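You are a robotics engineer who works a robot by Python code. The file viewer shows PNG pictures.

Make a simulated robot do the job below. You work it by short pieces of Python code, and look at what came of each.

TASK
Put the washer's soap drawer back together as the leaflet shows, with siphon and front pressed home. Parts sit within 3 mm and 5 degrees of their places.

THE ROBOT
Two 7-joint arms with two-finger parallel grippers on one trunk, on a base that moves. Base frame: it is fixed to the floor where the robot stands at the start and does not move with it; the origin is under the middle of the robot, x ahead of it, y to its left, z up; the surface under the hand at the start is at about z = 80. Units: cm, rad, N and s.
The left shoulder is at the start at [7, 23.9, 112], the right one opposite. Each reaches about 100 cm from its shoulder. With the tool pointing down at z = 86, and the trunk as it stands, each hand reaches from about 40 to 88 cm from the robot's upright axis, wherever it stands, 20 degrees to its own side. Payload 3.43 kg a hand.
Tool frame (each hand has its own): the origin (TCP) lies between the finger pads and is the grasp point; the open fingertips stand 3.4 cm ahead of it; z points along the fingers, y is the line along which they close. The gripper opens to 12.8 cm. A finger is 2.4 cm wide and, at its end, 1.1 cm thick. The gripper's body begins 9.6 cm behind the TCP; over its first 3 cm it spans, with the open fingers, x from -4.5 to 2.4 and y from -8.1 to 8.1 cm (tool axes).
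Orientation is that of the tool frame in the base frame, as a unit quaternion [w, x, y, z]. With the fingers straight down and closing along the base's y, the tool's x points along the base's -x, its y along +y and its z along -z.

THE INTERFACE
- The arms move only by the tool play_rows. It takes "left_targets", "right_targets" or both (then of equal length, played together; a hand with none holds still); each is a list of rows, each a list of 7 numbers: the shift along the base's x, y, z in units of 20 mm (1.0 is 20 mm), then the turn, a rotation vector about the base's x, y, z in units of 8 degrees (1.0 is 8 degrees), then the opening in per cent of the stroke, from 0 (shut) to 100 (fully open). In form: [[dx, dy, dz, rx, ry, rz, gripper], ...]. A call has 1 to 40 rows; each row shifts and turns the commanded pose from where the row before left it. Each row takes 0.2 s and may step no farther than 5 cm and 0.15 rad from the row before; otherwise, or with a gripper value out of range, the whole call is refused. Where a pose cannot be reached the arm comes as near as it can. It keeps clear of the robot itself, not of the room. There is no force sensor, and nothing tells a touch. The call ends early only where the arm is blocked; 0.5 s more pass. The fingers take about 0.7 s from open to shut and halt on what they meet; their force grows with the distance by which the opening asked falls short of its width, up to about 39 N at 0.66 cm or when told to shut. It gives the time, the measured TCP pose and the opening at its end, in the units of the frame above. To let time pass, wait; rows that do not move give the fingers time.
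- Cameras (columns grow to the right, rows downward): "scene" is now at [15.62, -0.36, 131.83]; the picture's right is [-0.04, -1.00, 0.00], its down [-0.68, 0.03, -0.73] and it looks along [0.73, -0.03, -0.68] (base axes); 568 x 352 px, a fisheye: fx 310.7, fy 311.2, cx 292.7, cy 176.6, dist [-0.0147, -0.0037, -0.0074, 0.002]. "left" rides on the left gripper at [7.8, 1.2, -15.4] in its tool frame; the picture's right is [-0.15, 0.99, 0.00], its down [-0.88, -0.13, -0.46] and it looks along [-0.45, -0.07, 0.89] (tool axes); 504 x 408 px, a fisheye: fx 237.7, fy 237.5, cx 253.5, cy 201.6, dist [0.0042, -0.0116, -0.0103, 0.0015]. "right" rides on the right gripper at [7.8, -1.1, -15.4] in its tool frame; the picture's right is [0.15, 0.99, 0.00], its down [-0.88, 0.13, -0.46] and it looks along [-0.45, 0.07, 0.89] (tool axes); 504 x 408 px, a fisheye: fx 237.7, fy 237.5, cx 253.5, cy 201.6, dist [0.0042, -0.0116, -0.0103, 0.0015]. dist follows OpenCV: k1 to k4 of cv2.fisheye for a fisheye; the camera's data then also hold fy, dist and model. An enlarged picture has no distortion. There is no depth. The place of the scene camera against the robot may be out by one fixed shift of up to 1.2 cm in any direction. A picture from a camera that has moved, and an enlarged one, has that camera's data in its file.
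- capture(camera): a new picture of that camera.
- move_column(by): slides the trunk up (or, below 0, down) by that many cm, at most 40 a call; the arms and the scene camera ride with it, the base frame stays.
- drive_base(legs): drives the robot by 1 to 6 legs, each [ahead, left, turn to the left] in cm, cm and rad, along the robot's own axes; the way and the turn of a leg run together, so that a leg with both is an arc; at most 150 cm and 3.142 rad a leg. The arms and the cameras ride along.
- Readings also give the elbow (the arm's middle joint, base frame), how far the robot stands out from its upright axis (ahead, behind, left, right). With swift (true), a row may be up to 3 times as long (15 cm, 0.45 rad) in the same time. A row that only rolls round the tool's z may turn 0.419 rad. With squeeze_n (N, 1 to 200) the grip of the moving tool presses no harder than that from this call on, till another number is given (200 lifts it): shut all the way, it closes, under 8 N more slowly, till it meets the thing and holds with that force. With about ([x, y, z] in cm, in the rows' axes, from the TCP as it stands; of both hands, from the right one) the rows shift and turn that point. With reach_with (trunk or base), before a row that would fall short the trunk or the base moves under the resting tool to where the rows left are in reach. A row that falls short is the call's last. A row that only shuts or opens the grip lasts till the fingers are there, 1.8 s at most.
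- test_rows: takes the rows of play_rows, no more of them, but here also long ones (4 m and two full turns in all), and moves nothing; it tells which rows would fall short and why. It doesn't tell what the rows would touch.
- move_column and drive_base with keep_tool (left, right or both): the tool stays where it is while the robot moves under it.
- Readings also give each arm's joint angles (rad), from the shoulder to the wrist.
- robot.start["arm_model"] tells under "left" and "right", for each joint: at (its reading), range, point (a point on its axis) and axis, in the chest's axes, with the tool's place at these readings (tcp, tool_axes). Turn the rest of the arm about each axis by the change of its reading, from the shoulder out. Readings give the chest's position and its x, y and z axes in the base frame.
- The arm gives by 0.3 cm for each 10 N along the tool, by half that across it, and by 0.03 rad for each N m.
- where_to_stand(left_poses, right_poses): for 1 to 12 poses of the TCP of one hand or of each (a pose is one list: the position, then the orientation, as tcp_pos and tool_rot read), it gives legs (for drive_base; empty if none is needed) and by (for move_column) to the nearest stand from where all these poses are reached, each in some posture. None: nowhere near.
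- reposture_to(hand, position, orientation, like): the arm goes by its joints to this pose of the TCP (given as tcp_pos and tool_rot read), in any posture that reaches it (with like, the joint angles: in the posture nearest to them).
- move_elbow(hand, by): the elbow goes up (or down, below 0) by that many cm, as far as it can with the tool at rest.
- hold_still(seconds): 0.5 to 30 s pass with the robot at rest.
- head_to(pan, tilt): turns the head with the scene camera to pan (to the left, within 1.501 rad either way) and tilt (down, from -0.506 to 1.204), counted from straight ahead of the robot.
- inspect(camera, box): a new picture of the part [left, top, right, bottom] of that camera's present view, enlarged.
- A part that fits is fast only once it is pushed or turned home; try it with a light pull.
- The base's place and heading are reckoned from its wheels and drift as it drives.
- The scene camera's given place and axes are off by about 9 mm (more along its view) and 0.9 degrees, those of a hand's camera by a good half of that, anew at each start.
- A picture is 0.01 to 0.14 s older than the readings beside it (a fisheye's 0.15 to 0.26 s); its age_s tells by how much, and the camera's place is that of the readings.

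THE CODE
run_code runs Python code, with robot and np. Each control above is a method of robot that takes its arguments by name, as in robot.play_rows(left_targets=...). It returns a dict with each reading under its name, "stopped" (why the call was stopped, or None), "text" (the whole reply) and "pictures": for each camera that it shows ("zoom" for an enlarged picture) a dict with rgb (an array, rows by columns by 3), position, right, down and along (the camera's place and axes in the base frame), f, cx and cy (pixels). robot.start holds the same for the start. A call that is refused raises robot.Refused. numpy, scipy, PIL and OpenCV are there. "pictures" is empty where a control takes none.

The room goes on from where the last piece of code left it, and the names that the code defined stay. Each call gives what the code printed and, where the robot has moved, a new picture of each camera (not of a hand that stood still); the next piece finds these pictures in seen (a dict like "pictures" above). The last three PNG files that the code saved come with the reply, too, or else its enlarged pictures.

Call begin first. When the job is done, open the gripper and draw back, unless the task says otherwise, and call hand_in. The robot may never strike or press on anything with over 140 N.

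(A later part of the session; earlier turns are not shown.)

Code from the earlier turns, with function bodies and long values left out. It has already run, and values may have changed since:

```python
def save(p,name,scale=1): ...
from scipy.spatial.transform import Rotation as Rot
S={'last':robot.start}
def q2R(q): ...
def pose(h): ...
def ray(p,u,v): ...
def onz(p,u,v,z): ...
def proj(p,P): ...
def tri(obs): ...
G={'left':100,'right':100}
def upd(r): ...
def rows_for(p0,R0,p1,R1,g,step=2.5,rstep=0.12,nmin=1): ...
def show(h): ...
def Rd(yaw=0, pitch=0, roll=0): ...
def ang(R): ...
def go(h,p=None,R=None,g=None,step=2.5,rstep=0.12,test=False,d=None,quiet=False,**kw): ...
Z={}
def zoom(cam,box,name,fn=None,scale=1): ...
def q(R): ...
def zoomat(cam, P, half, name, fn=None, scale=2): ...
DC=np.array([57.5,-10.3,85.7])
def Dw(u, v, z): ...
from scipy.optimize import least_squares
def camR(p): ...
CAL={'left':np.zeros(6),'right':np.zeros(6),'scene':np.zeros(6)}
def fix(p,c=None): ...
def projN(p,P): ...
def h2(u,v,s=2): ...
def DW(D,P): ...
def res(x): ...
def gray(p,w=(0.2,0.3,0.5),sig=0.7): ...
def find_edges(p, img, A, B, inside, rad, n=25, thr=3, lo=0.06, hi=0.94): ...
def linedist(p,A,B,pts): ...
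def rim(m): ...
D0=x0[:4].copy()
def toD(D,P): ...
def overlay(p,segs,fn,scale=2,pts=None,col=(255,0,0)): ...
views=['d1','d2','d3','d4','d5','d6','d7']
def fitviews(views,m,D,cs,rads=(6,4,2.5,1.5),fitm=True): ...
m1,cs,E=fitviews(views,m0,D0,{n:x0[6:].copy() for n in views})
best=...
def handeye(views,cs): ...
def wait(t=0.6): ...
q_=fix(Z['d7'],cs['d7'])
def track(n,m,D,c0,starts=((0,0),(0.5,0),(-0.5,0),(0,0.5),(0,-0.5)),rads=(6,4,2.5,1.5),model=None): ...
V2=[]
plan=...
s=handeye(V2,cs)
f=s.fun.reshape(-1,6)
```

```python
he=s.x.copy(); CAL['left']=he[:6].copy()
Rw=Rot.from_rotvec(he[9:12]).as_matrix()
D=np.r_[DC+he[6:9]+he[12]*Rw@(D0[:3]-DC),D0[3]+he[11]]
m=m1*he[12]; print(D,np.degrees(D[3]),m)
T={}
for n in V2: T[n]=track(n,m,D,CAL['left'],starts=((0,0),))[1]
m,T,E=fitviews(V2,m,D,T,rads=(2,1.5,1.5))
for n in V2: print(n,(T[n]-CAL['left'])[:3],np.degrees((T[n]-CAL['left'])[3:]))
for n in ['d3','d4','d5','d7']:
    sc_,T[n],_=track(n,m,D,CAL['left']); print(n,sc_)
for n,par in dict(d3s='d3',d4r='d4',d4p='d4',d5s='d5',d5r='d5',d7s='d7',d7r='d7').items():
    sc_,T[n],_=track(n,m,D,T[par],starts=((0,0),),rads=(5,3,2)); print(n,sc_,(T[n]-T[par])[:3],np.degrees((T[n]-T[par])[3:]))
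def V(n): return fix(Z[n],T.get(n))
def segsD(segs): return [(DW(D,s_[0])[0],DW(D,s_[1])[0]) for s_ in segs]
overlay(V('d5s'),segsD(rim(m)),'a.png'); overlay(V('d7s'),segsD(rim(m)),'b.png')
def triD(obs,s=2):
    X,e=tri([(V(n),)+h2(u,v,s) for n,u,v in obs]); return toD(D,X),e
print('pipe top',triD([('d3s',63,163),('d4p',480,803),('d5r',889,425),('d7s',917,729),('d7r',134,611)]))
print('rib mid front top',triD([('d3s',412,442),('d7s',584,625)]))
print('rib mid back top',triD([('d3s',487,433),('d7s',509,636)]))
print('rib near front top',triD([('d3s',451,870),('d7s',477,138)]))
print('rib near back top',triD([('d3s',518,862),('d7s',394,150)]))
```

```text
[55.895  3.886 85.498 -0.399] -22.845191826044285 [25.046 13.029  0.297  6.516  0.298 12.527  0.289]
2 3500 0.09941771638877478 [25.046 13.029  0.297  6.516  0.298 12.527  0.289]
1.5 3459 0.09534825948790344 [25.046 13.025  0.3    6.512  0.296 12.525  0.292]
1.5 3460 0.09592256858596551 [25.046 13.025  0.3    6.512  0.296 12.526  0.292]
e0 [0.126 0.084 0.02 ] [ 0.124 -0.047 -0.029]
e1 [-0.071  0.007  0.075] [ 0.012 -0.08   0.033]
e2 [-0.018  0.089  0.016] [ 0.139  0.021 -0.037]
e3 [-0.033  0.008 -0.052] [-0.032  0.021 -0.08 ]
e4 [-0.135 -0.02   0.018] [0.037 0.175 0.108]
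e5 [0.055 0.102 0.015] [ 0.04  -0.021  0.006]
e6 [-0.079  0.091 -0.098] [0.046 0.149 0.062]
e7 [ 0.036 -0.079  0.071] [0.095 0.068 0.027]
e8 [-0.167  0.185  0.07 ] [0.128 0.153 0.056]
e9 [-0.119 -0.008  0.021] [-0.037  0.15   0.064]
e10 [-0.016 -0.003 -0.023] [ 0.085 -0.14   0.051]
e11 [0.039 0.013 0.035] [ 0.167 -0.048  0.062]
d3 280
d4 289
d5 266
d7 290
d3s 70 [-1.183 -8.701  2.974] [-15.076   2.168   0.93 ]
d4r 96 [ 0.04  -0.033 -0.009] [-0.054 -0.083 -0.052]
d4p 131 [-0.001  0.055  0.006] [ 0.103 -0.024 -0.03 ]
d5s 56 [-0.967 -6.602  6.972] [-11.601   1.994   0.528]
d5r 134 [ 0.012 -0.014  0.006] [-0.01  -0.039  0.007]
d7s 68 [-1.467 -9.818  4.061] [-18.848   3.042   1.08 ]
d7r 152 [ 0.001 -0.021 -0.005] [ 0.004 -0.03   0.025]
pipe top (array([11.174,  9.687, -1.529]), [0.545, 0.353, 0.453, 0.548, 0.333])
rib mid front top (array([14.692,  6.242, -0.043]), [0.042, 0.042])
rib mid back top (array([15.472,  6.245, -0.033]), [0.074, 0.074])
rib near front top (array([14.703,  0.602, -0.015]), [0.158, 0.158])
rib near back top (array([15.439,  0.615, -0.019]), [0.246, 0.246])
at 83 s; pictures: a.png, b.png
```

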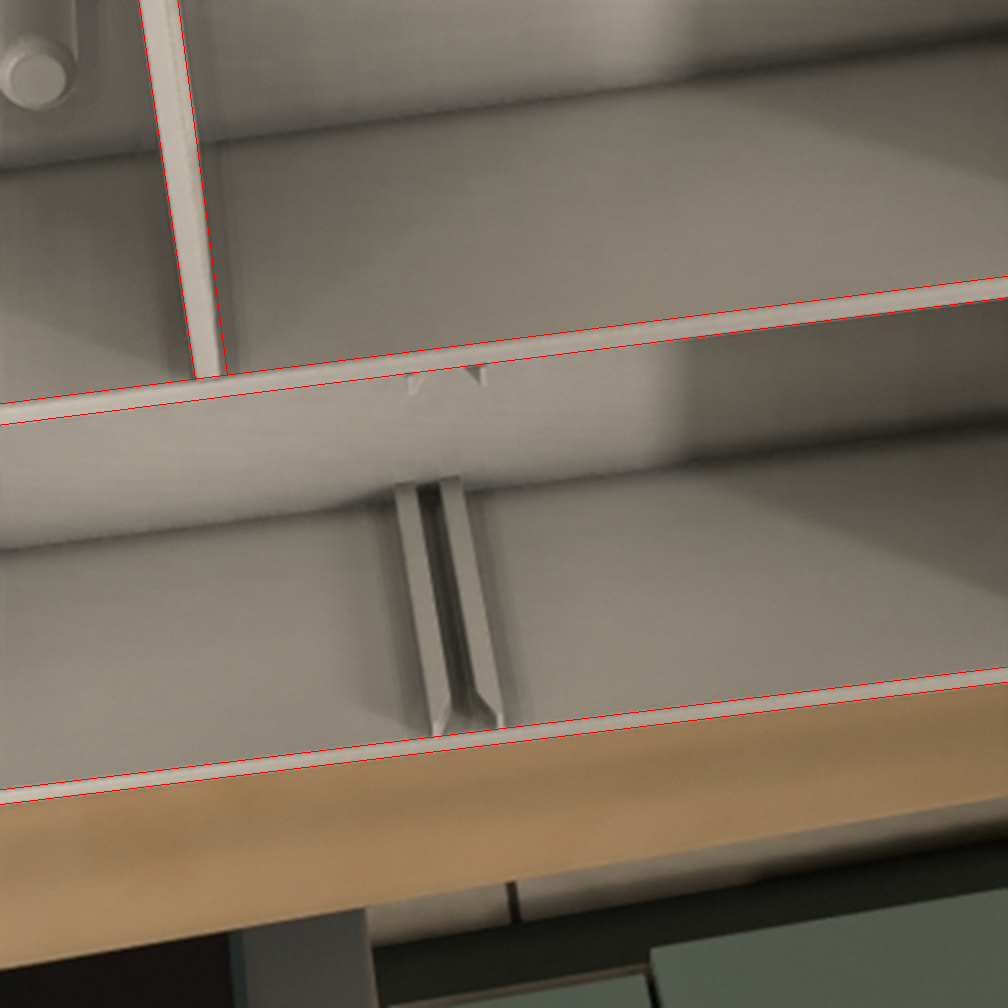

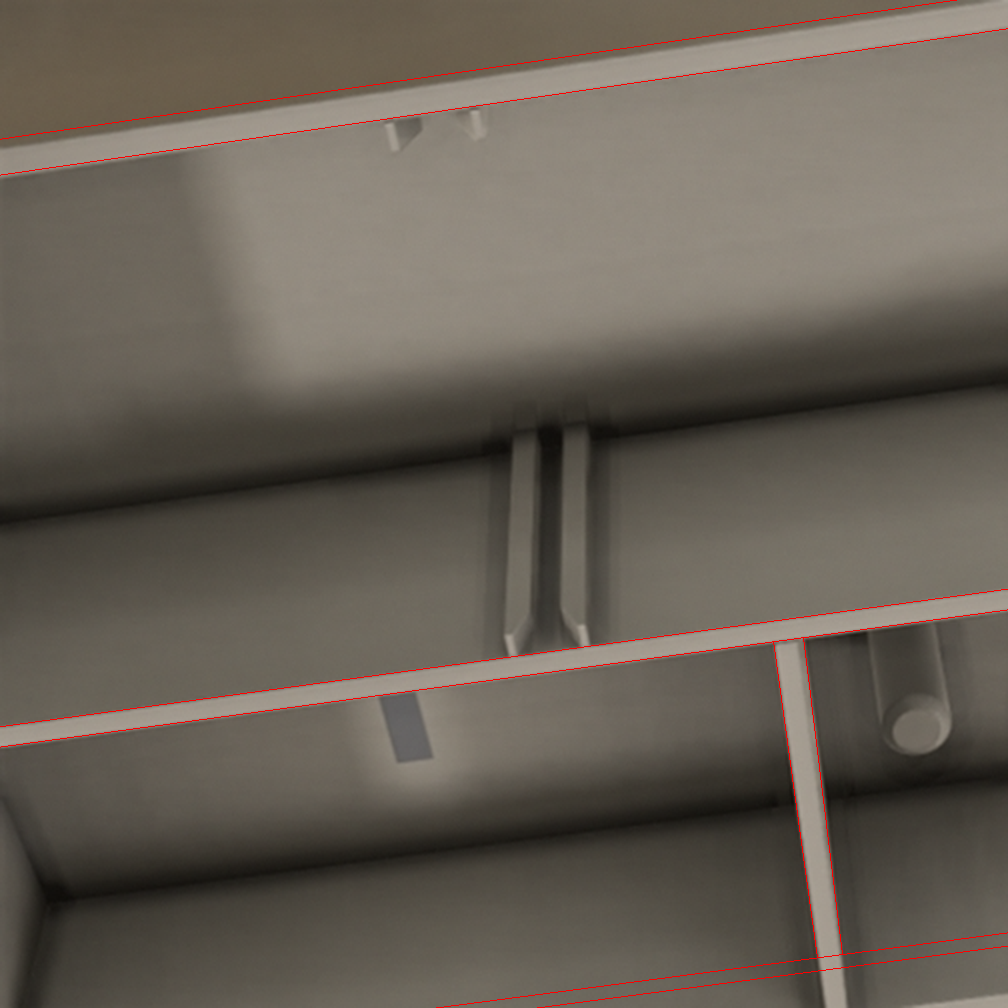

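```python
for n,par in dict(d3s='d3',d4r='d4',d4p='d4',d5s='d5',d5r='d5',d7s='d7',d7r='d7').items(): T[n]=T[par].copy()
def onD(n,u,v,axis,val,s=2):
    o,d=ray(V(n),*h2(u,v,s)); o1=toD(D,o); d1=toD(D,o+d)-o1; return o1+d1*(val-o1[axis])/d1[axis]
print('pipe top',triD([('d3s',63,163),('d4p',480,803),('d5r',889,425),('d7s',917,729),('d7r',134,611),('d5s',38,79)]))
print('pipe width',[onD('d3s',u,163,2,-2.0) for u in (27,100)],[onD('d3s',u,163,2,-1.7) for u in (34,92)])
print('rib mid front top',triD([('d3s',412,442),('d7s',584,625),('d5s',411,394)]))
print('rib mid back top',triD([('d3s',487,433),('d7s',509,636),('d5s',484,385)]))
print('rib near front top',triD([('d3s',451,870),('d7s',477,138)]))
print('rib near back top',triD([('d3s',518,862),('d7s',394,150)]))
print('near ribs, face v=.6',[onD('d5s',u,v,1,0.6) for u,v in [(395,486),(415,484),(441,479),(460,477),(428,702),(451,698),(476,695),(499,692)]])
print('mid ribs',[onD('d7s',u,v,1,6.23) for u,v in [(513,432),(536,430),(564,426),(587,424),(507,615),(530,615),(561,612),(585,610)]])
print('floor marks',triD([('d4p',35,568),('d7r',332,122)]),triD([('d4p',176,545),('d7r',333,270),('d4r',461,822)]),triD([('d4p',189,633),('d7r',247,282),('d4r',470,882)]))
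print('far ledge stop top',triD([('d4p',643,573),('d7r',351,733),('d4r',776,839)]))
print('mid ledge stop top',triD([('d4p',308,626),('d5r',706,610),('d4r',551,876)]))
print('far ledge',[onD('d7r',u,v,1,12.73) for u,v in [(354,710),(655,670)]],[onD('d7r',u,v,1,12.43) for u,v in [(352,703),(655,662),(327,618),(317,620)]],triD([('d4p',624,547),('d7r',351,703)]))
print('mid ledge',[onD('d5r',u,v,1,7.1) for u,v in [(702,580),(395,621)]],[onD('d5r',u,v,1,6.81) for u,v in [(700,595),(393,633)]])
print('outer bottom',onD('d5r',286,265,1,13.02),onD('d4r',757,455,0,0),onD('d4r',215,551,0,0))
print('rail near corner',triD([('d4r',277,556),('d7r',850,183),('d5r',421,846)]))
print('rail far corner',triD([('d4r',684,483),('d7r',746,628),('d5r',245,530)]))
```

```text
pipe top (array([11.118,  9.781, -2.184]), [0.015, 0.027, 0.043, 0.02, 0.024, 0.036])
pipe width [array([10.691,  9.841, -2.   ]), array([11.601,  9.727, -2.   ])] [array([10.8  ,  9.854, -1.7  ]), array([11.516,  9.763, -1.7  ])]
rib mid front top (array([15.065,  6.231,  0.045]), [0.009, 0.033, 0.027])
rib mid back top (array([15.974,  6.231,  0.058]), [0.027, 0.028, 0.007])
rib near front top (array([15.097,  0.59 ,  0.041]), [0.0, 0.0])
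rib near back top (array([15.979,  0.59 ,  0.034]), [0.015, 0.015])
near ribs, face v=.6 [array([15.05 ,  0.6  , -4.995]), array([15.348,  0.6  , -4.983]), array([15.742,  0.6  , -5.022]), array([16.025,  0.6  , -5.013]), array([15.034,  0.6  , -0.375]), array([15.355,  0.6  , -0.398]), array([15.7  ,  0.6  , -0.397]), array([16.018,  0.6  , -0.4  ])]
mid ribs [array([16.008,  6.23 , -4.985]), array([15.695,  6.23 , -4.951]), array([15.315,  6.23 , -4.952]), array([15.003,  6.23 , -4.917]), array([15.981,  6.23 , -0.411]), array([15.696,  6.23 , -0.339]), array([15.315,  6.23 , -0.31 ]), array([15.021,  6.23 , -0.281])]
floor marks (array([ 6.709,  2.158, -5.024]), [0.002, 0.002]) (array([ 6.691,  4.786, -5.004]), [0.023, 0.034, 0.016]) (array([ 8.303,  4.749, -5.001]), [0.014, 0.002, 0.014])
far ledge stop top (array([ 6.907, 12.642, -1.002]), [0.033, 0.026, 0.008])
mid ledge stop top (array([ 6.929,  7.013, -1.003]), [0.002, 0.005, 0.007])
far ledge [array([ 6.667, 12.73 , -1.896]), array([ 0.293, 12.73 , -1.924])] [array([ 6.74 , 12.43 , -1.756]), array([ 0.375, 12.43 , -1.806]), array([ 6.741, 12.43 , -4.909]), array([ 6.97 , 12.43 , -4.883])] (array([ 6.764, 12.475, -1.798]), [0.017, 0.017])
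mid ledge [array([ 6.819,  7.1  , -1.887]), array([ 0.496,  7.1  , -1.847])] [array([ 6.71,  6.81, -1.8 ]), array([ 0.337,  6.81 , -1.857])]
outer bottom [ 0.098 13.02  -5.195] [ 0.    12.952 -5.17 ] [ 0.     0.181 -5.245]
rail near corner (array([-0.521,  2.38 , -0.168]), [0.025, 0.067, 0.054])
rail far corner (array([-0.554, 10.628, -0.14 ]), [0.037, 0.045, 0.018])
at 83 s; pictures: none, as the robot has not moved
```

```python
LA=np.array([69.1,12.3,106.2]);LB=np.array([83.4,53.2,105.6])
def segdist(a,b,c,d):
    t=np.linspace(0,1,40)[:,None]; P=a+(b-a)*t; Q=c+(d-c)*t
    return np.min(np.linalg.norm(P[:,None]-Q[None],axis=2))
def clear():
    p,R=pose('left'); w=p-23.6*R.apply([0,0,1]); e=np.array(S['last']['left_elbow']); cam=p+R.apply([9,1.2,-16])
    print('leaflet clearance: forearm axis %.1f, hand axis %.1f, camera %.1f'%(segdist(w,e,LA,LB),segdist(w,p,LA,LB),segdist(cam,cam,LA,LB)))
go('left',[78,-3,110],Rd(-112),quiet=True)
go('left',[89,13,104],Rd(-112)); clear(); wait(0.8)
PG=np.array([88,15.8,84.]); PGr=np.array([90.2,22.3,82.]); PS=np.array([98.6,26.3,83.]); PF=np.array([90,4,85.])
zoomat('left',PG,45,'g1','a.png'); zoomat('left',(PGr+PS)/2,70,'s1','b.png'); zoomat('left',PF,70,'f1','c.png')
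```

```text
left pos [ 89.11  12.87 104.  ] yaw,tilt [-112.016    0.031   -0.159] gap 12.82 elbow [73.18, 43.31, 129.9] j [1.988, 1.19, -2.033, 1.632, 1.716, -1.487, -0.771] t 89.8
leaflet clearance: forearm axis 23.3, hand axis 18.7, camera 24.7
at 91 s; pictures: scene, left, a.png, b.png, c.png
```

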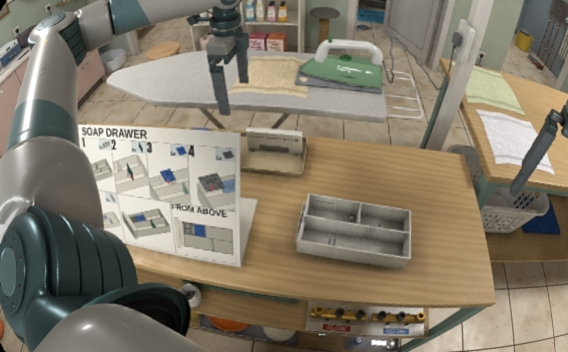

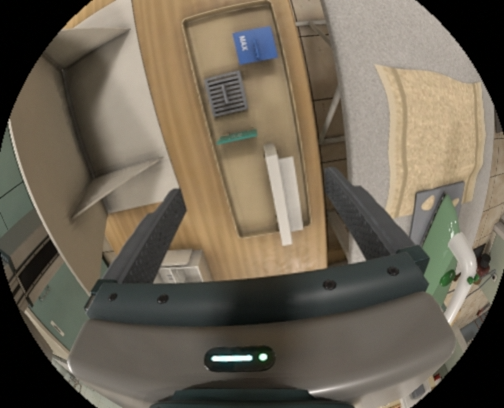

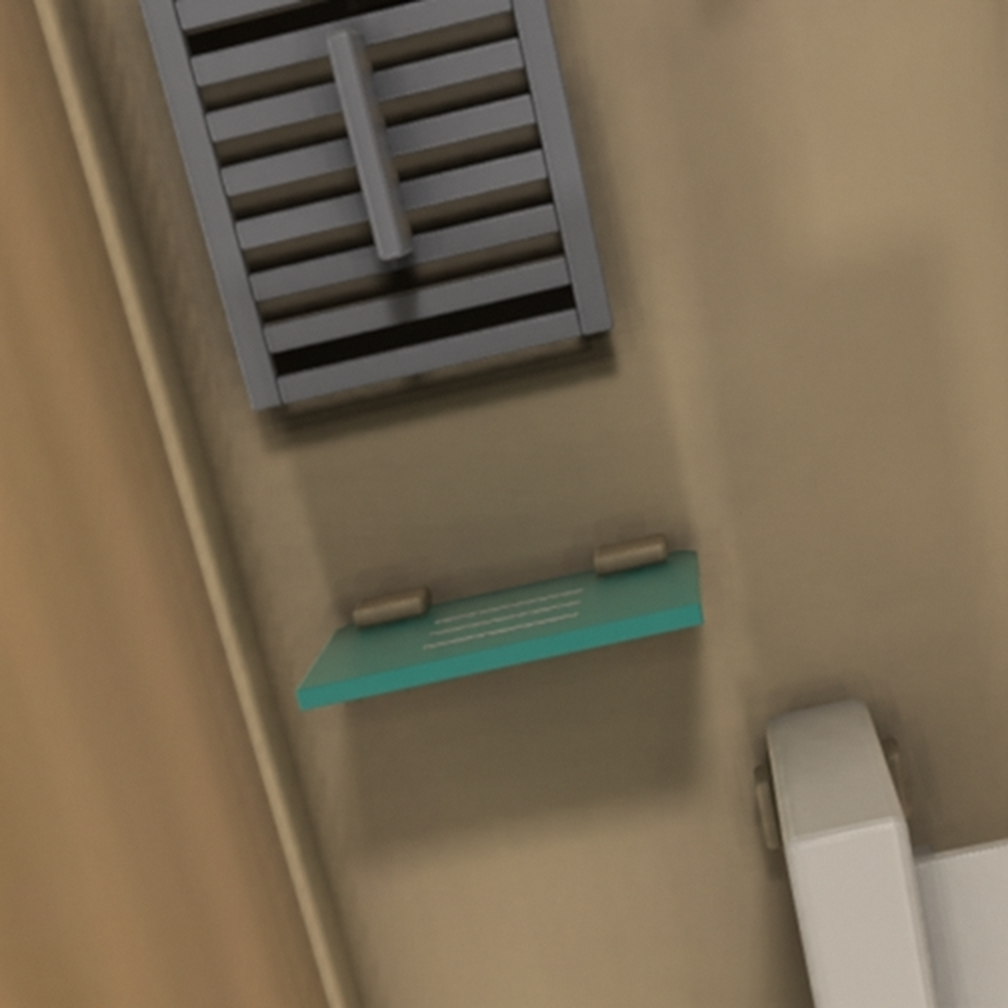

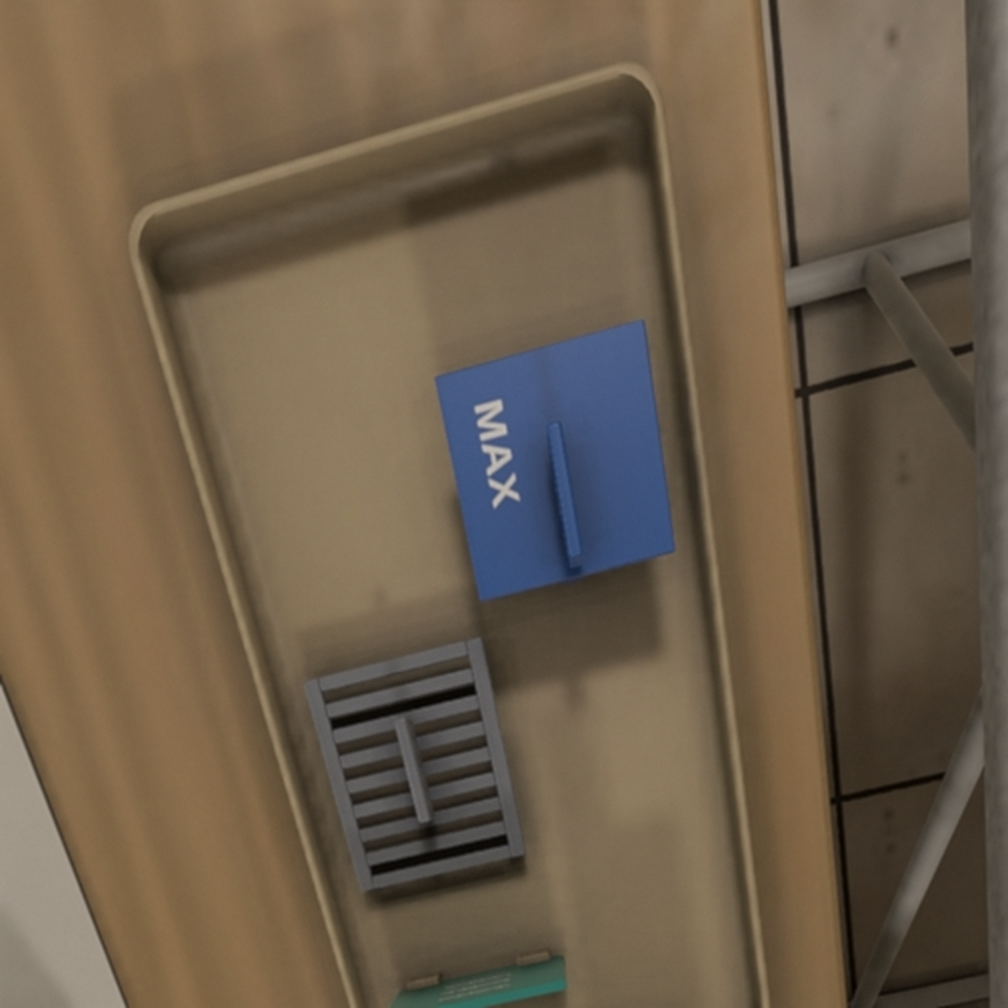

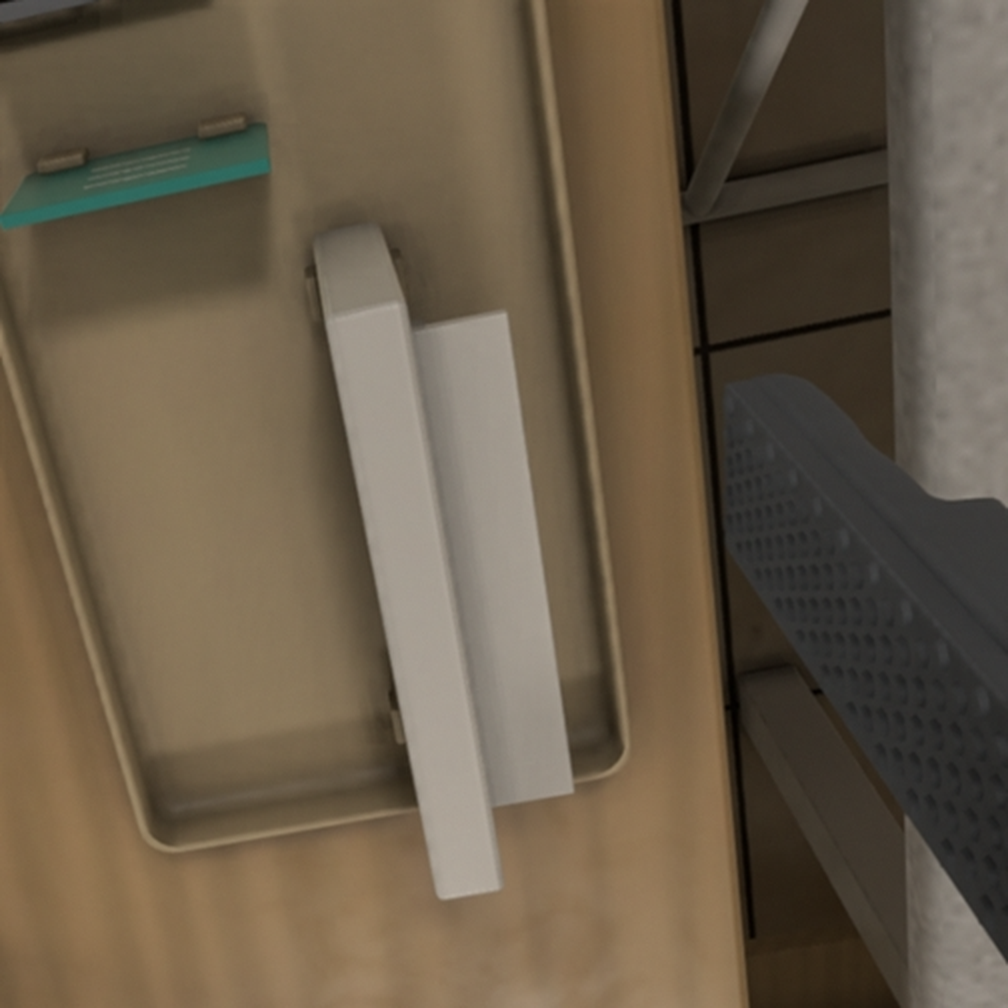

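```python
go('left',[90,12,101],Rd(-200,15),test=True)
go('left',[90,12,101],Rd(-200,15)); clear(); wait(0.8)
zoomat('left',PG,45,'g2','a.png'); zoomat('left',(PGr+PS)/2,70,'s2','b.png'); zoomat('left',PF,70,'f2','c.png')
```

```text
every row is in reach
left pos [ 89.92  11.97 101.01] yaw,tilt [160.352  15.018   0.152] gap 12.82 elbow [74.99, 36.79, 128.18] j [1.826, 1.056, -1.969, 1.325, 1.899, -1.632, -2.471] t 93.8
leaflet clearance: forearm axis 21.6, hand axis 20.4, camera 33.6
at 95 s; pictures: scene, left, a.png, b.png, c.png
```

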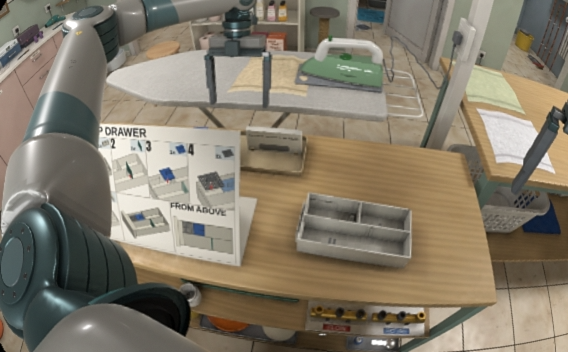

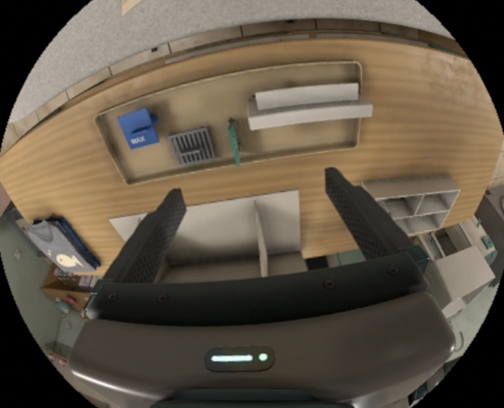

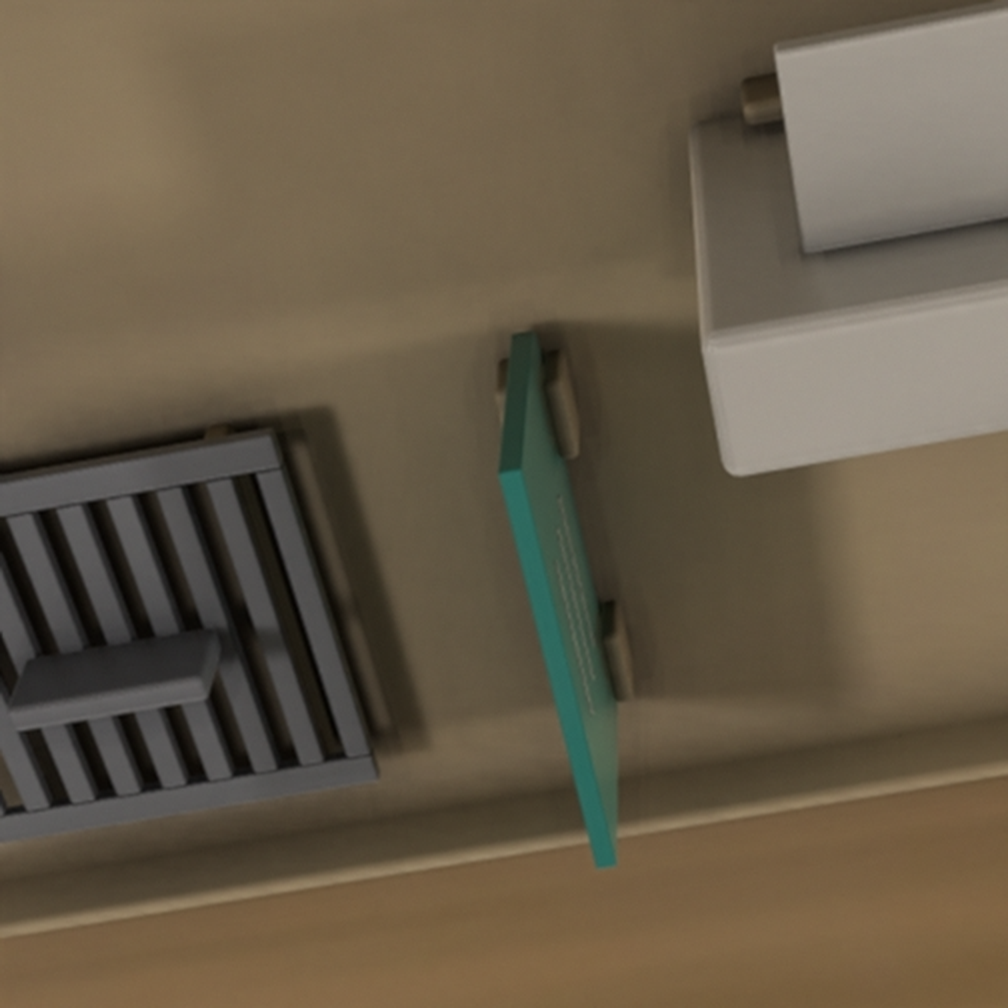

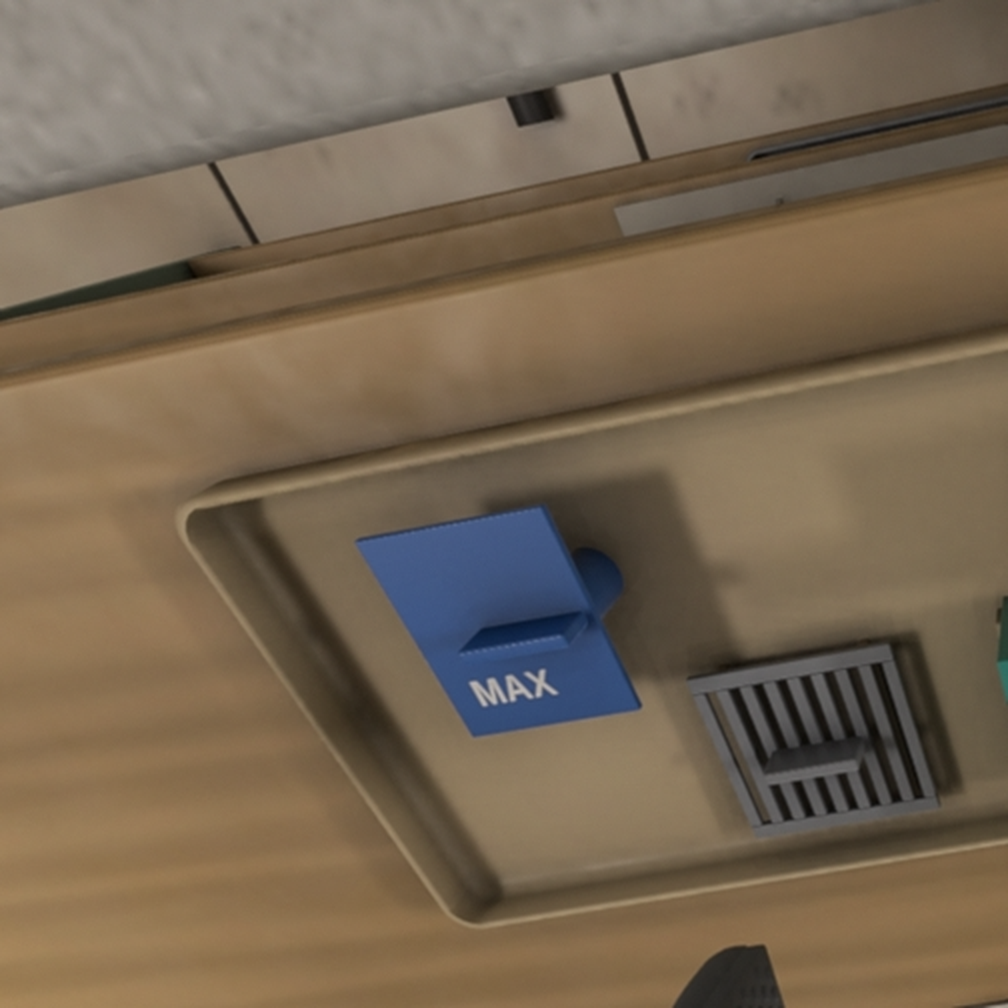

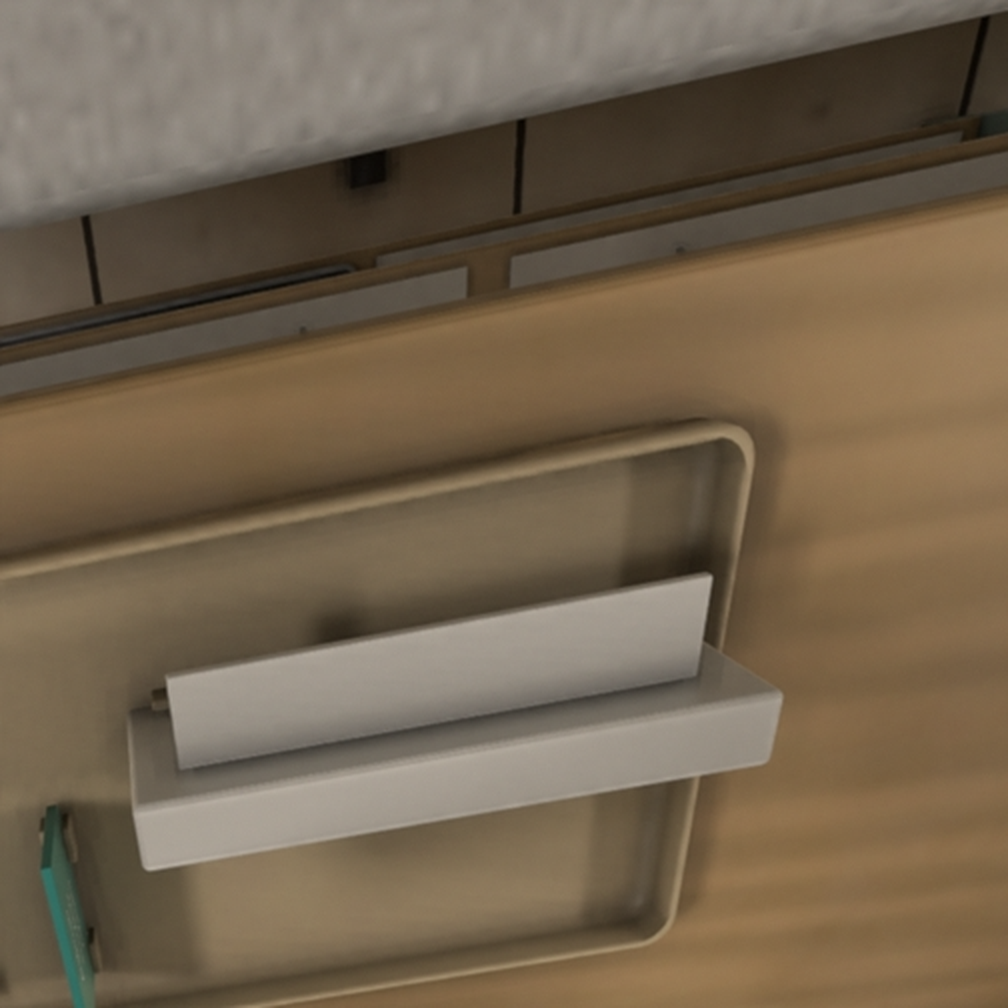

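```python
def triW(obs,s=2):
    X,e=tri([(V(n),)+h2(u,v,s) for n,u,v in obs]); return X,max(e)
def many(title,a,b,d):
    print(title); out={}
    for k,(pa,pb) in d.items():
        X,e=triW([(a,)+pa,(b,)+pb]); out[k]=X; print('  ',k,X,e)
    return out
g=many('divider','g1','g2',dict(NL=((298,689),(597,867)),NR=((302,710),(616,865)),FL=((699,603),(500,472)),FR=((702,623),(521,470)),FLb=((695,551),(513,335))))
sp=many('siphon','s1','s2',dict(NL=((436,377),(474,736)),FL=((644,320),(357,542)),FR=((675,551),(544,507)),NR=((481,600),(641,707)),tL=((554,423),(462,659)),tR=((574,556),(566,642))))
gr=many('grid','s1','s2',dict(NL=((305,682),(756,837)),FL=((479,638),(688,680)),FR=((524,855),(890,646)),NR=((362,890),(939,805))))
gr.update(many('gridtab','g1','g2',dict(tL=((340,32),(12,718)),tR=((396,258),(206,689)),FR2=((611,327),(272,434)),NR2=((252,409),(379,776)))))
fr=many('front','f1','f2',dict(NL=((331,316),(146,870)),FL=((403,303),(137,811)),FR=((501,889),(782,693)),NR=((439,898),(770,762)),lipL=((506,311),(167,678)),lipR=((574,792),(712,575)),botL=((378,226),(129,714))))
def da(a,b): d=b-a; return round(float(np.linalg.norm(d)),3),round(float(np.degrees(np.arctan2(d[1],d[0]))),2)
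print('div',da(g['NL'],g['FL']),da(g['NR'],g['FR']),da(g['NR'],g['NL']))
for nm,o in (('sip',sp),('grid',gr),('front',fr)): print(nm,da(o['NL'],o['FL']),da(o['NR'],o['FR']),da(o['NR'],o['NL']),da(o['FR'],o['FL']))
print(da(fr['lipR'],fr['lipL']))
```

```text
divider
   NL [84.744 16.605 85.675] 0.017
   NR [84.641 16.333 85.701] 0.002
   FL [90.454 14.704 85.585] 0.001
   FR [90.357 14.444 85.618] 0.004
   FLb [90.433 14.711 81.048] 0.007
siphon
   NL [95.162 29.736 83.849] 0.024
   FL [100.482  27.964  83.844] 0.02
   FR [98.873 23.097 83.907] 0.01
   NR [93.548 24.883 83.856] 0.025
   tL [97.199 26.986 85.519] 0.024
   tR [96.247 24.258 85.551] 0.04
grid
   NL [87.664 26.091 81.827] 0.038
   FL [92.984 24.361 81.593] 0.029
   FR [90.991 18.313 81.737] 0.026
   NR [85.64  20.141 81.604] 0.027
gridtab
   tL [89.82  23.581 83.35 ] 0.006
   tR [88.914 20.766 83.49 ] 0.01
   FR2 [91.031 18.329 81.642] 0.018
   NR2 [85.589 20.13  81.641] 0.017
front
   NL [90.18  11.663 88.264] 0.037
   FL [91.613 11.146 88.235] 0.031
   FR [86.756 -3.541 88.098] 0.008
   NR [85.229 -3.059 88.091] 0.043
   lipL [93.416  9.263 86.227] 0.012
   lipR [89.373 -3.063 86.289] 0.001
   botL [91.637 11.144 81.032] 0.018
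div (6.019, -18.42) (6.021, -18.29) (0.292, 69.24)
sip (5.607, -18.42) (5.617, -18.54) (5.114, 71.6) (5.126, 71.71)
grid (5.599, -18.02) (5.656, -18.87) (6.289, 71.21) (6.37, 71.76)
front (1.524, -19.83) (1.601, -17.49) (15.533, 71.41) (15.469, 71.7)
(12.973, 71.84)
at 95 s; pictures: none, as the robot has not moved
```

```python
GC=np.mean([g[k] for k in ('NL','NR','FL','FR')],0); print(GC)
go('left',[GC[0],GC[1],93],Rd(-198.35),g=22); wait(0.8); show('left'); clear()
p=zoomat('left',GC+[0,0,2],55,'g3')
def toolpose(n):
    # tool pose implied by the picture's own camera pose
    p=Z[n]; M=camR(p)@CT[p['cam']][1].T; return p['position']-M@CT[p['cam']][0],M
CT={}
pp=np.array([Z[n]['R'].as_matrix().T@(Z[n]['position']-Z[n]['tcp']) for n in V2]); print(pp.mean(0),pp.std(0))
RR=Rot.from_matrix([Z[n]['R'].as_matrix().T@camR(Z[n]) for n in V2]).mean().as_matrix()
CT['left']=(pp.mean(0),RR); print(RR.T)
def box_segs(o,M,lo,hi):
    c=[np.array([x,y,z]) for x in (lo[0],hi[0]) for y in (lo[1],hi[1]) for z in (lo[2],hi[2])]
    return [(o+M@c[i],o+M@c[j]) for i in range(8) for j in range(i) if bin(i^j).count('1')==1]
o,M=toolpose('g3'); gap=S['last']['left_finger_gap']
segs=box_segs(o,M,(-1.2,gap/2,0),(1.2,gap/2+1.1,3.4))+box_segs(o,M,(-1.2,-gap/2-1.1,0),(1.2,-gap/2,3.4))
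Mg=Rot.from_euler('z',-18.35,degrees=True).as_matrix()
overlay(V('g3'),segs+box_segs(GC,Mg,(-3,-.15,-4.6),(3,.15,0)),'a.png')
```

```text
[87.549 15.522 85.645]
left pos [87.44 15.52 93.01] yaw,tilt [161.584   0.208   0.15 ] gap 2.81 elbow [72.87, 44.84, 125.8] j [1.731, 1.257, -1.993, 1.696, 1.59, -1.297, -2.25] t 96.4
left pos [87.48 15.47 93.01] yaw,tilt [161.584   0.19    0.263] gap 2.81 elbow [72.87, 44.84, 125.8] j [1.731, 1.257, -1.991, 1.696, 1.588, -1.297, -2.251] t 97.2
leaflet clearance: forearm axis 15.9, hand axis 16.4, camera 25.5
[  7.79    1.174 -15.448] [0.085 0.12  0.077]
[[-0.146  0.989 -0.001]
 [-0.88  -0.131 -0.456]
 [-0.451 -0.066  0.89 ]]
at 97 s; pictures: scene, left, a.png
```

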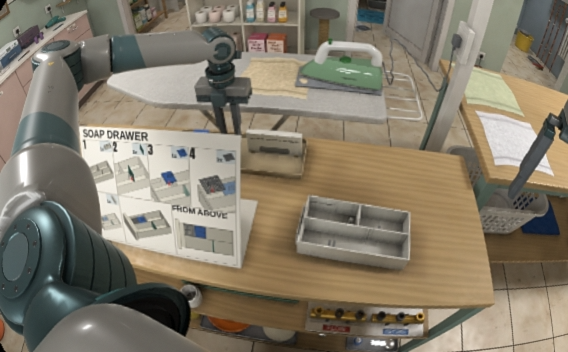

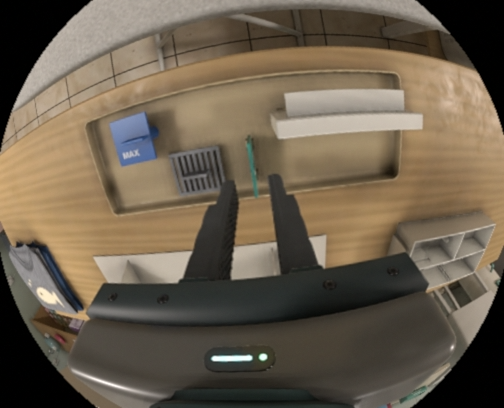

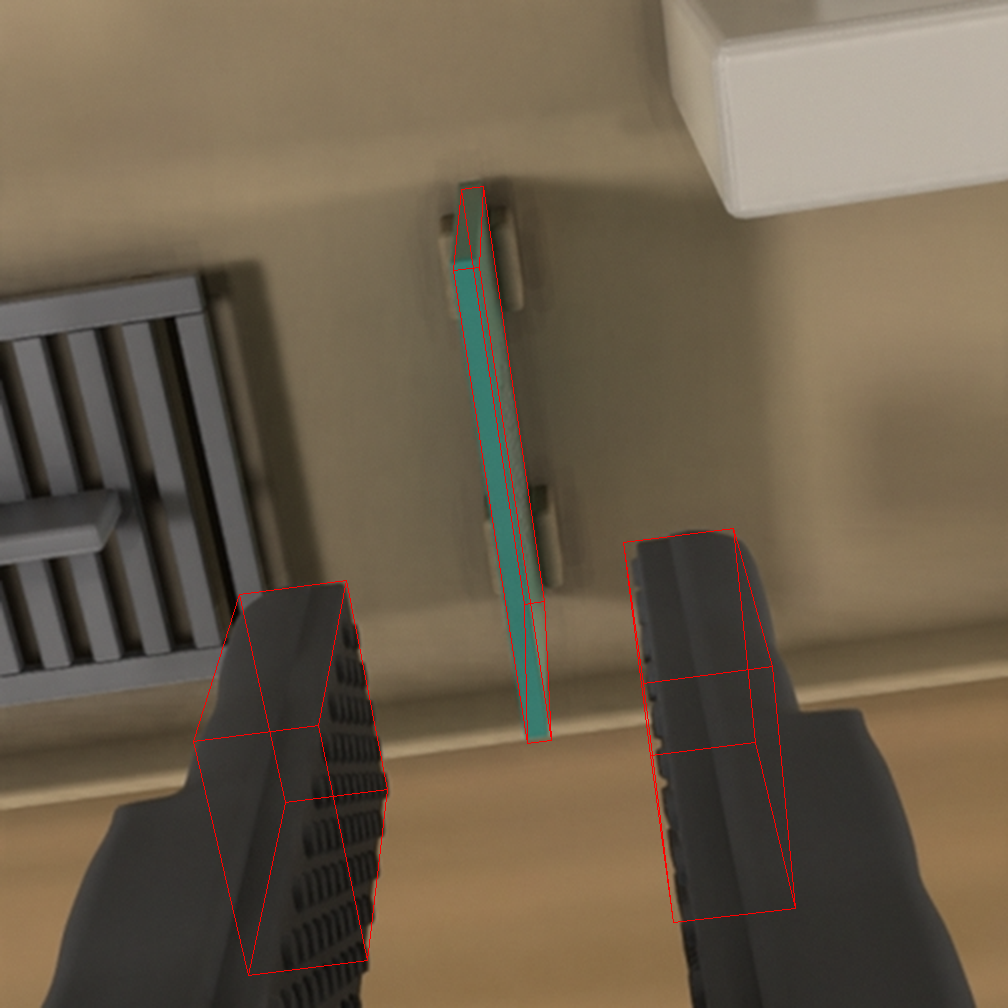

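```python
def rel(h,d=(0,0,0),w=(0,0,0),g=None,step=1.5,nmin=1,settle=0.7,quiet=False,**kw):
    if g is not None: G[h]=g
    d=np.array(d,float); w=np.radians(np.array(w,float))
    n=int(max(nmin,np.ceil(np.linalg.norm(d)/step),np.ceil(np.linalg.norm(w)/0.1)))
    r=upd(robot.play_rows(**{h+'_targets':[list(d/n/2)+list(w/n/np.radians(8))+[G[h]]]*n},**kw))
    if settle: wait(settle)
    if not quiet: show(h)
    return r
def grip(h,g,sq=None,n=4):
    G[h]=g; kw={} if sq is None else dict(squeeze_n=sq)
    upd(robot.play_rows(**{h+'_targets':[[0,0,0,0,0,0,g]]*n},**kw)); wait(0.7); show(h)
def fingers(n):
    o,M=toolpose(n); gap=S['last'][Z[n]['cam']+'_finger_gap']
    return box_segs(o,M,(-1.2,gap/2,0),(1.2,gap/2+1.1,3.4))+box_segs(o,M,(-1.2,-gap/2-1.1,0),(1.2,-gap/2,3.4))
rel('left',[0.1,0,-6.35],g=14); clear()
p=zoomat('left',GC+[0,0,-1],45,'g4','b.png')
overlay(V('g4'),fingers('g4')+box_segs(GC,Mg,(-3,-.15,-4.6),(3,.15,0)),'a.png')
o,M=toolpose('g4'); print(o,M.T@(GC-o))
```

```text
left pos [87.58 15.69 86.51] yaw,tilt [161.584  -0.018   0.113] gap 1.8 elbow [73.06, 43.64, 123.39] j [1.571, 1.227, -1.962, 1.646, 1.538, -1.176, -2.251] t 99.4
leaflet clearance: forearm axis 11.8, hand axis 16.3, camera 25.6
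[87.594 15.7   86.582] [0.012 0.183 0.938]
at 99 s; pictures: scene, left, b.png, a.png
```

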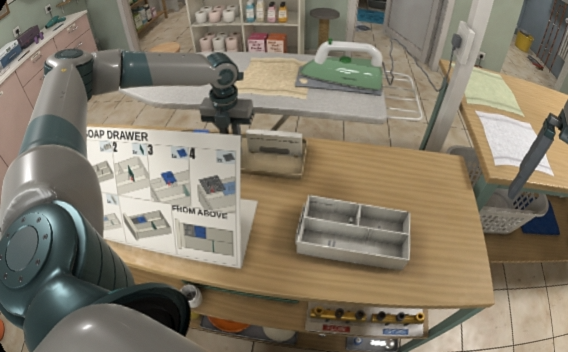

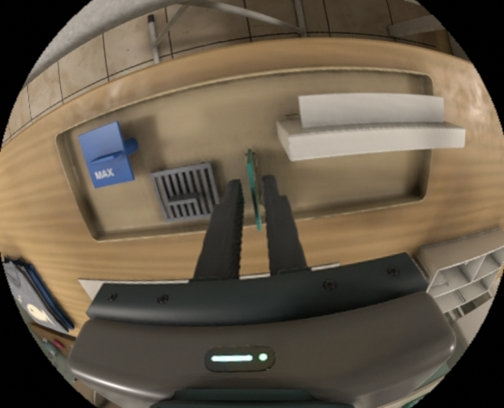

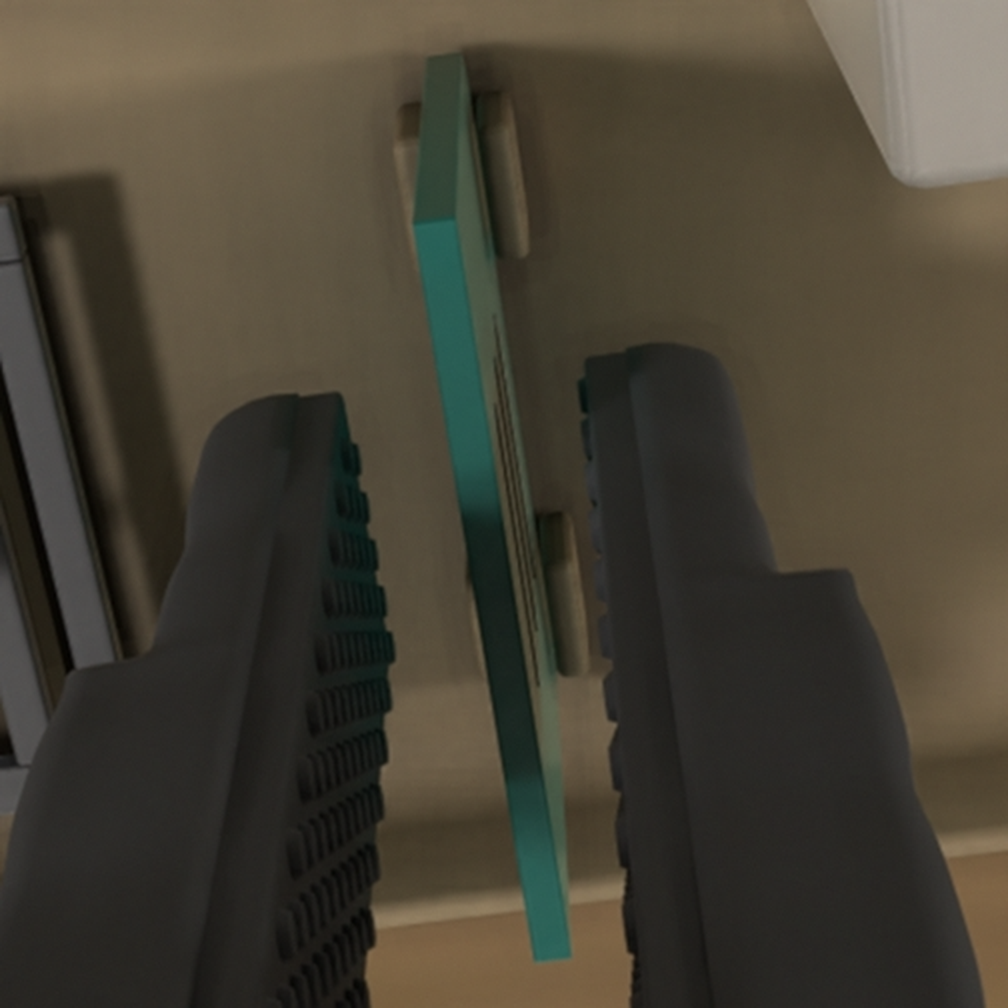

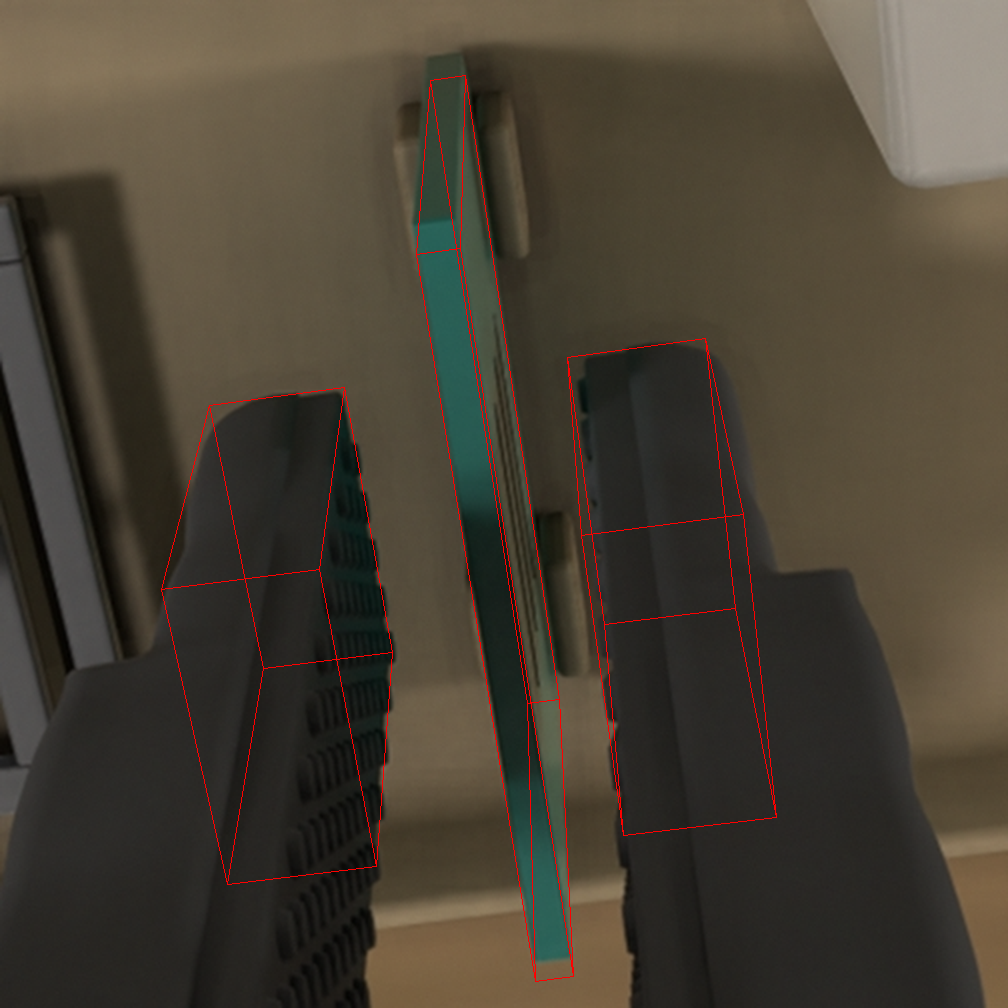

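```python
def reltool(h,dt,**kw):
    return rel(h,pose(h)[1].apply(dt),**kw)
reltool('left',[0.18,0.11,0],g=10)
grip('left',0,sq=25)
p=zoomat('left',GC+[0,0,-1],45,'g5','a.png')
```

```text
left pos [87.66 15.29 86.59] yaw,tilt [161.584   0.095   0.131] gap 1.29 elbow [73.06, 43.52, 123.14] j [1.569, 1.222, -1.96, 1.639, 1.541, -1.176, -2.253] t 100.8
left pos [87.7  15.29 86.62] yaw,tilt [161.584   0.208   0.15 ] gap 0.2 elbow [73.06, 43.52, 123.14] j [1.567, 1.222, -1.958, 1.635, 1.545, -1.178, -2.258] t 102.9
at 103 s; pictures: scene, left, a.png
```

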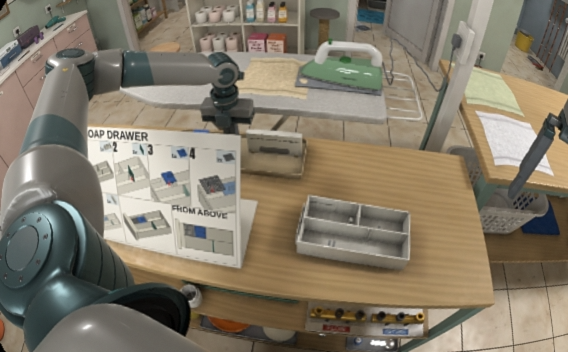

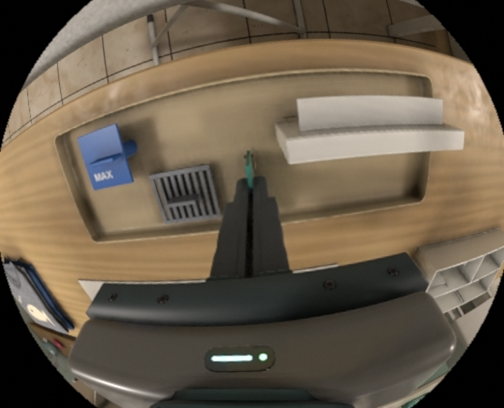

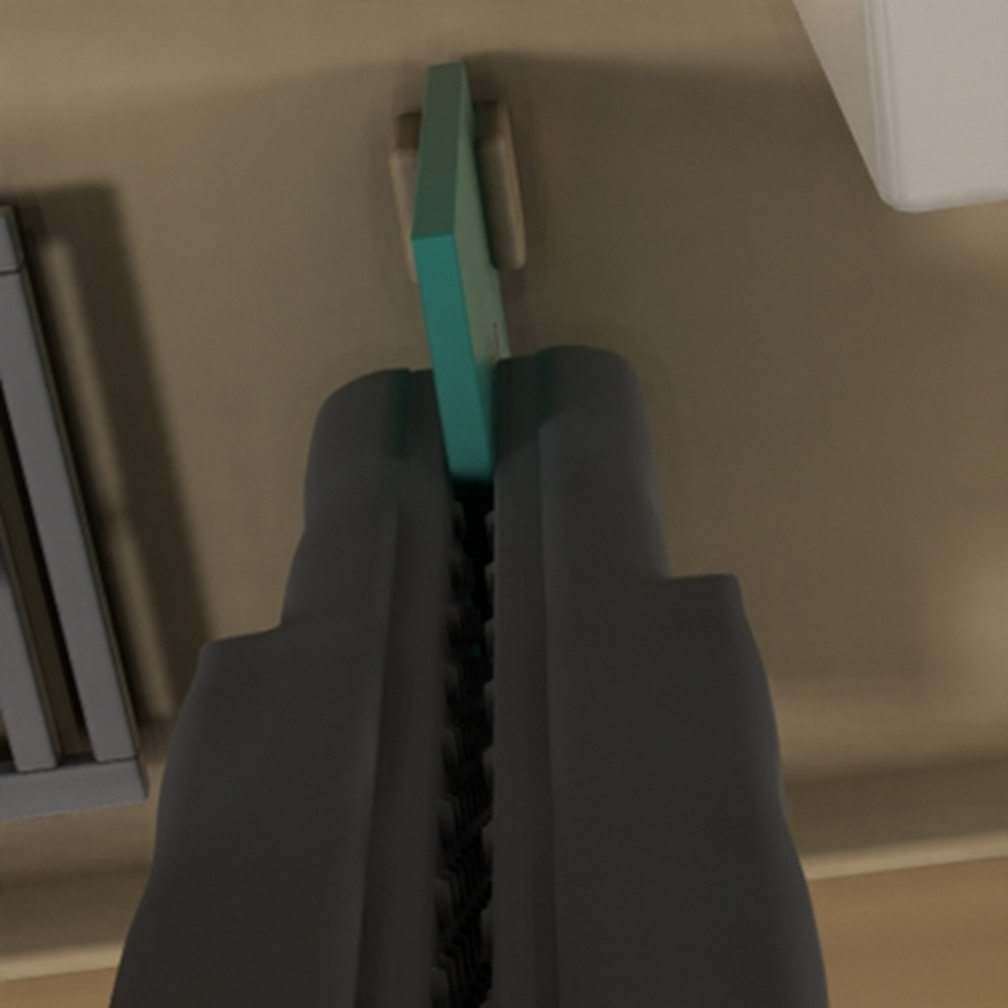

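```python
rel('left',[0,0,3],step=0.6,settle=0); rel('left',[0,0,9],step=2)
def zoomtool(cam,Pt,half,name,fn=None,scale=2):
    p,R=pose(cam); return zoomat(cam,p+R.apply(Pt),half,name,fn,scale)
p=zoomtool('left',[0.5,0,2],45,'g6','a.png')
```

```text
left pos [87.73 15.28 89.58] yaw,tilt [161.584   0.208   0.15 ] gap 0.2 elbow [72.93, 44.47, 124.03] j [1.611, 1.246, -1.915, 1.663, 1.557, -1.262, -2.258] t 104.4
left pos [87.77 15.42 98.37] yaw,tilt [161.584   0.208   0.15 ] gap 0.2 elbow [72.42, 45.61, 126.32] j [1.705, 1.281, -1.813, 1.705, 1.595, -1.452, -2.258] t 106.6
at 107 s; pictures: scene, left, a.png
```

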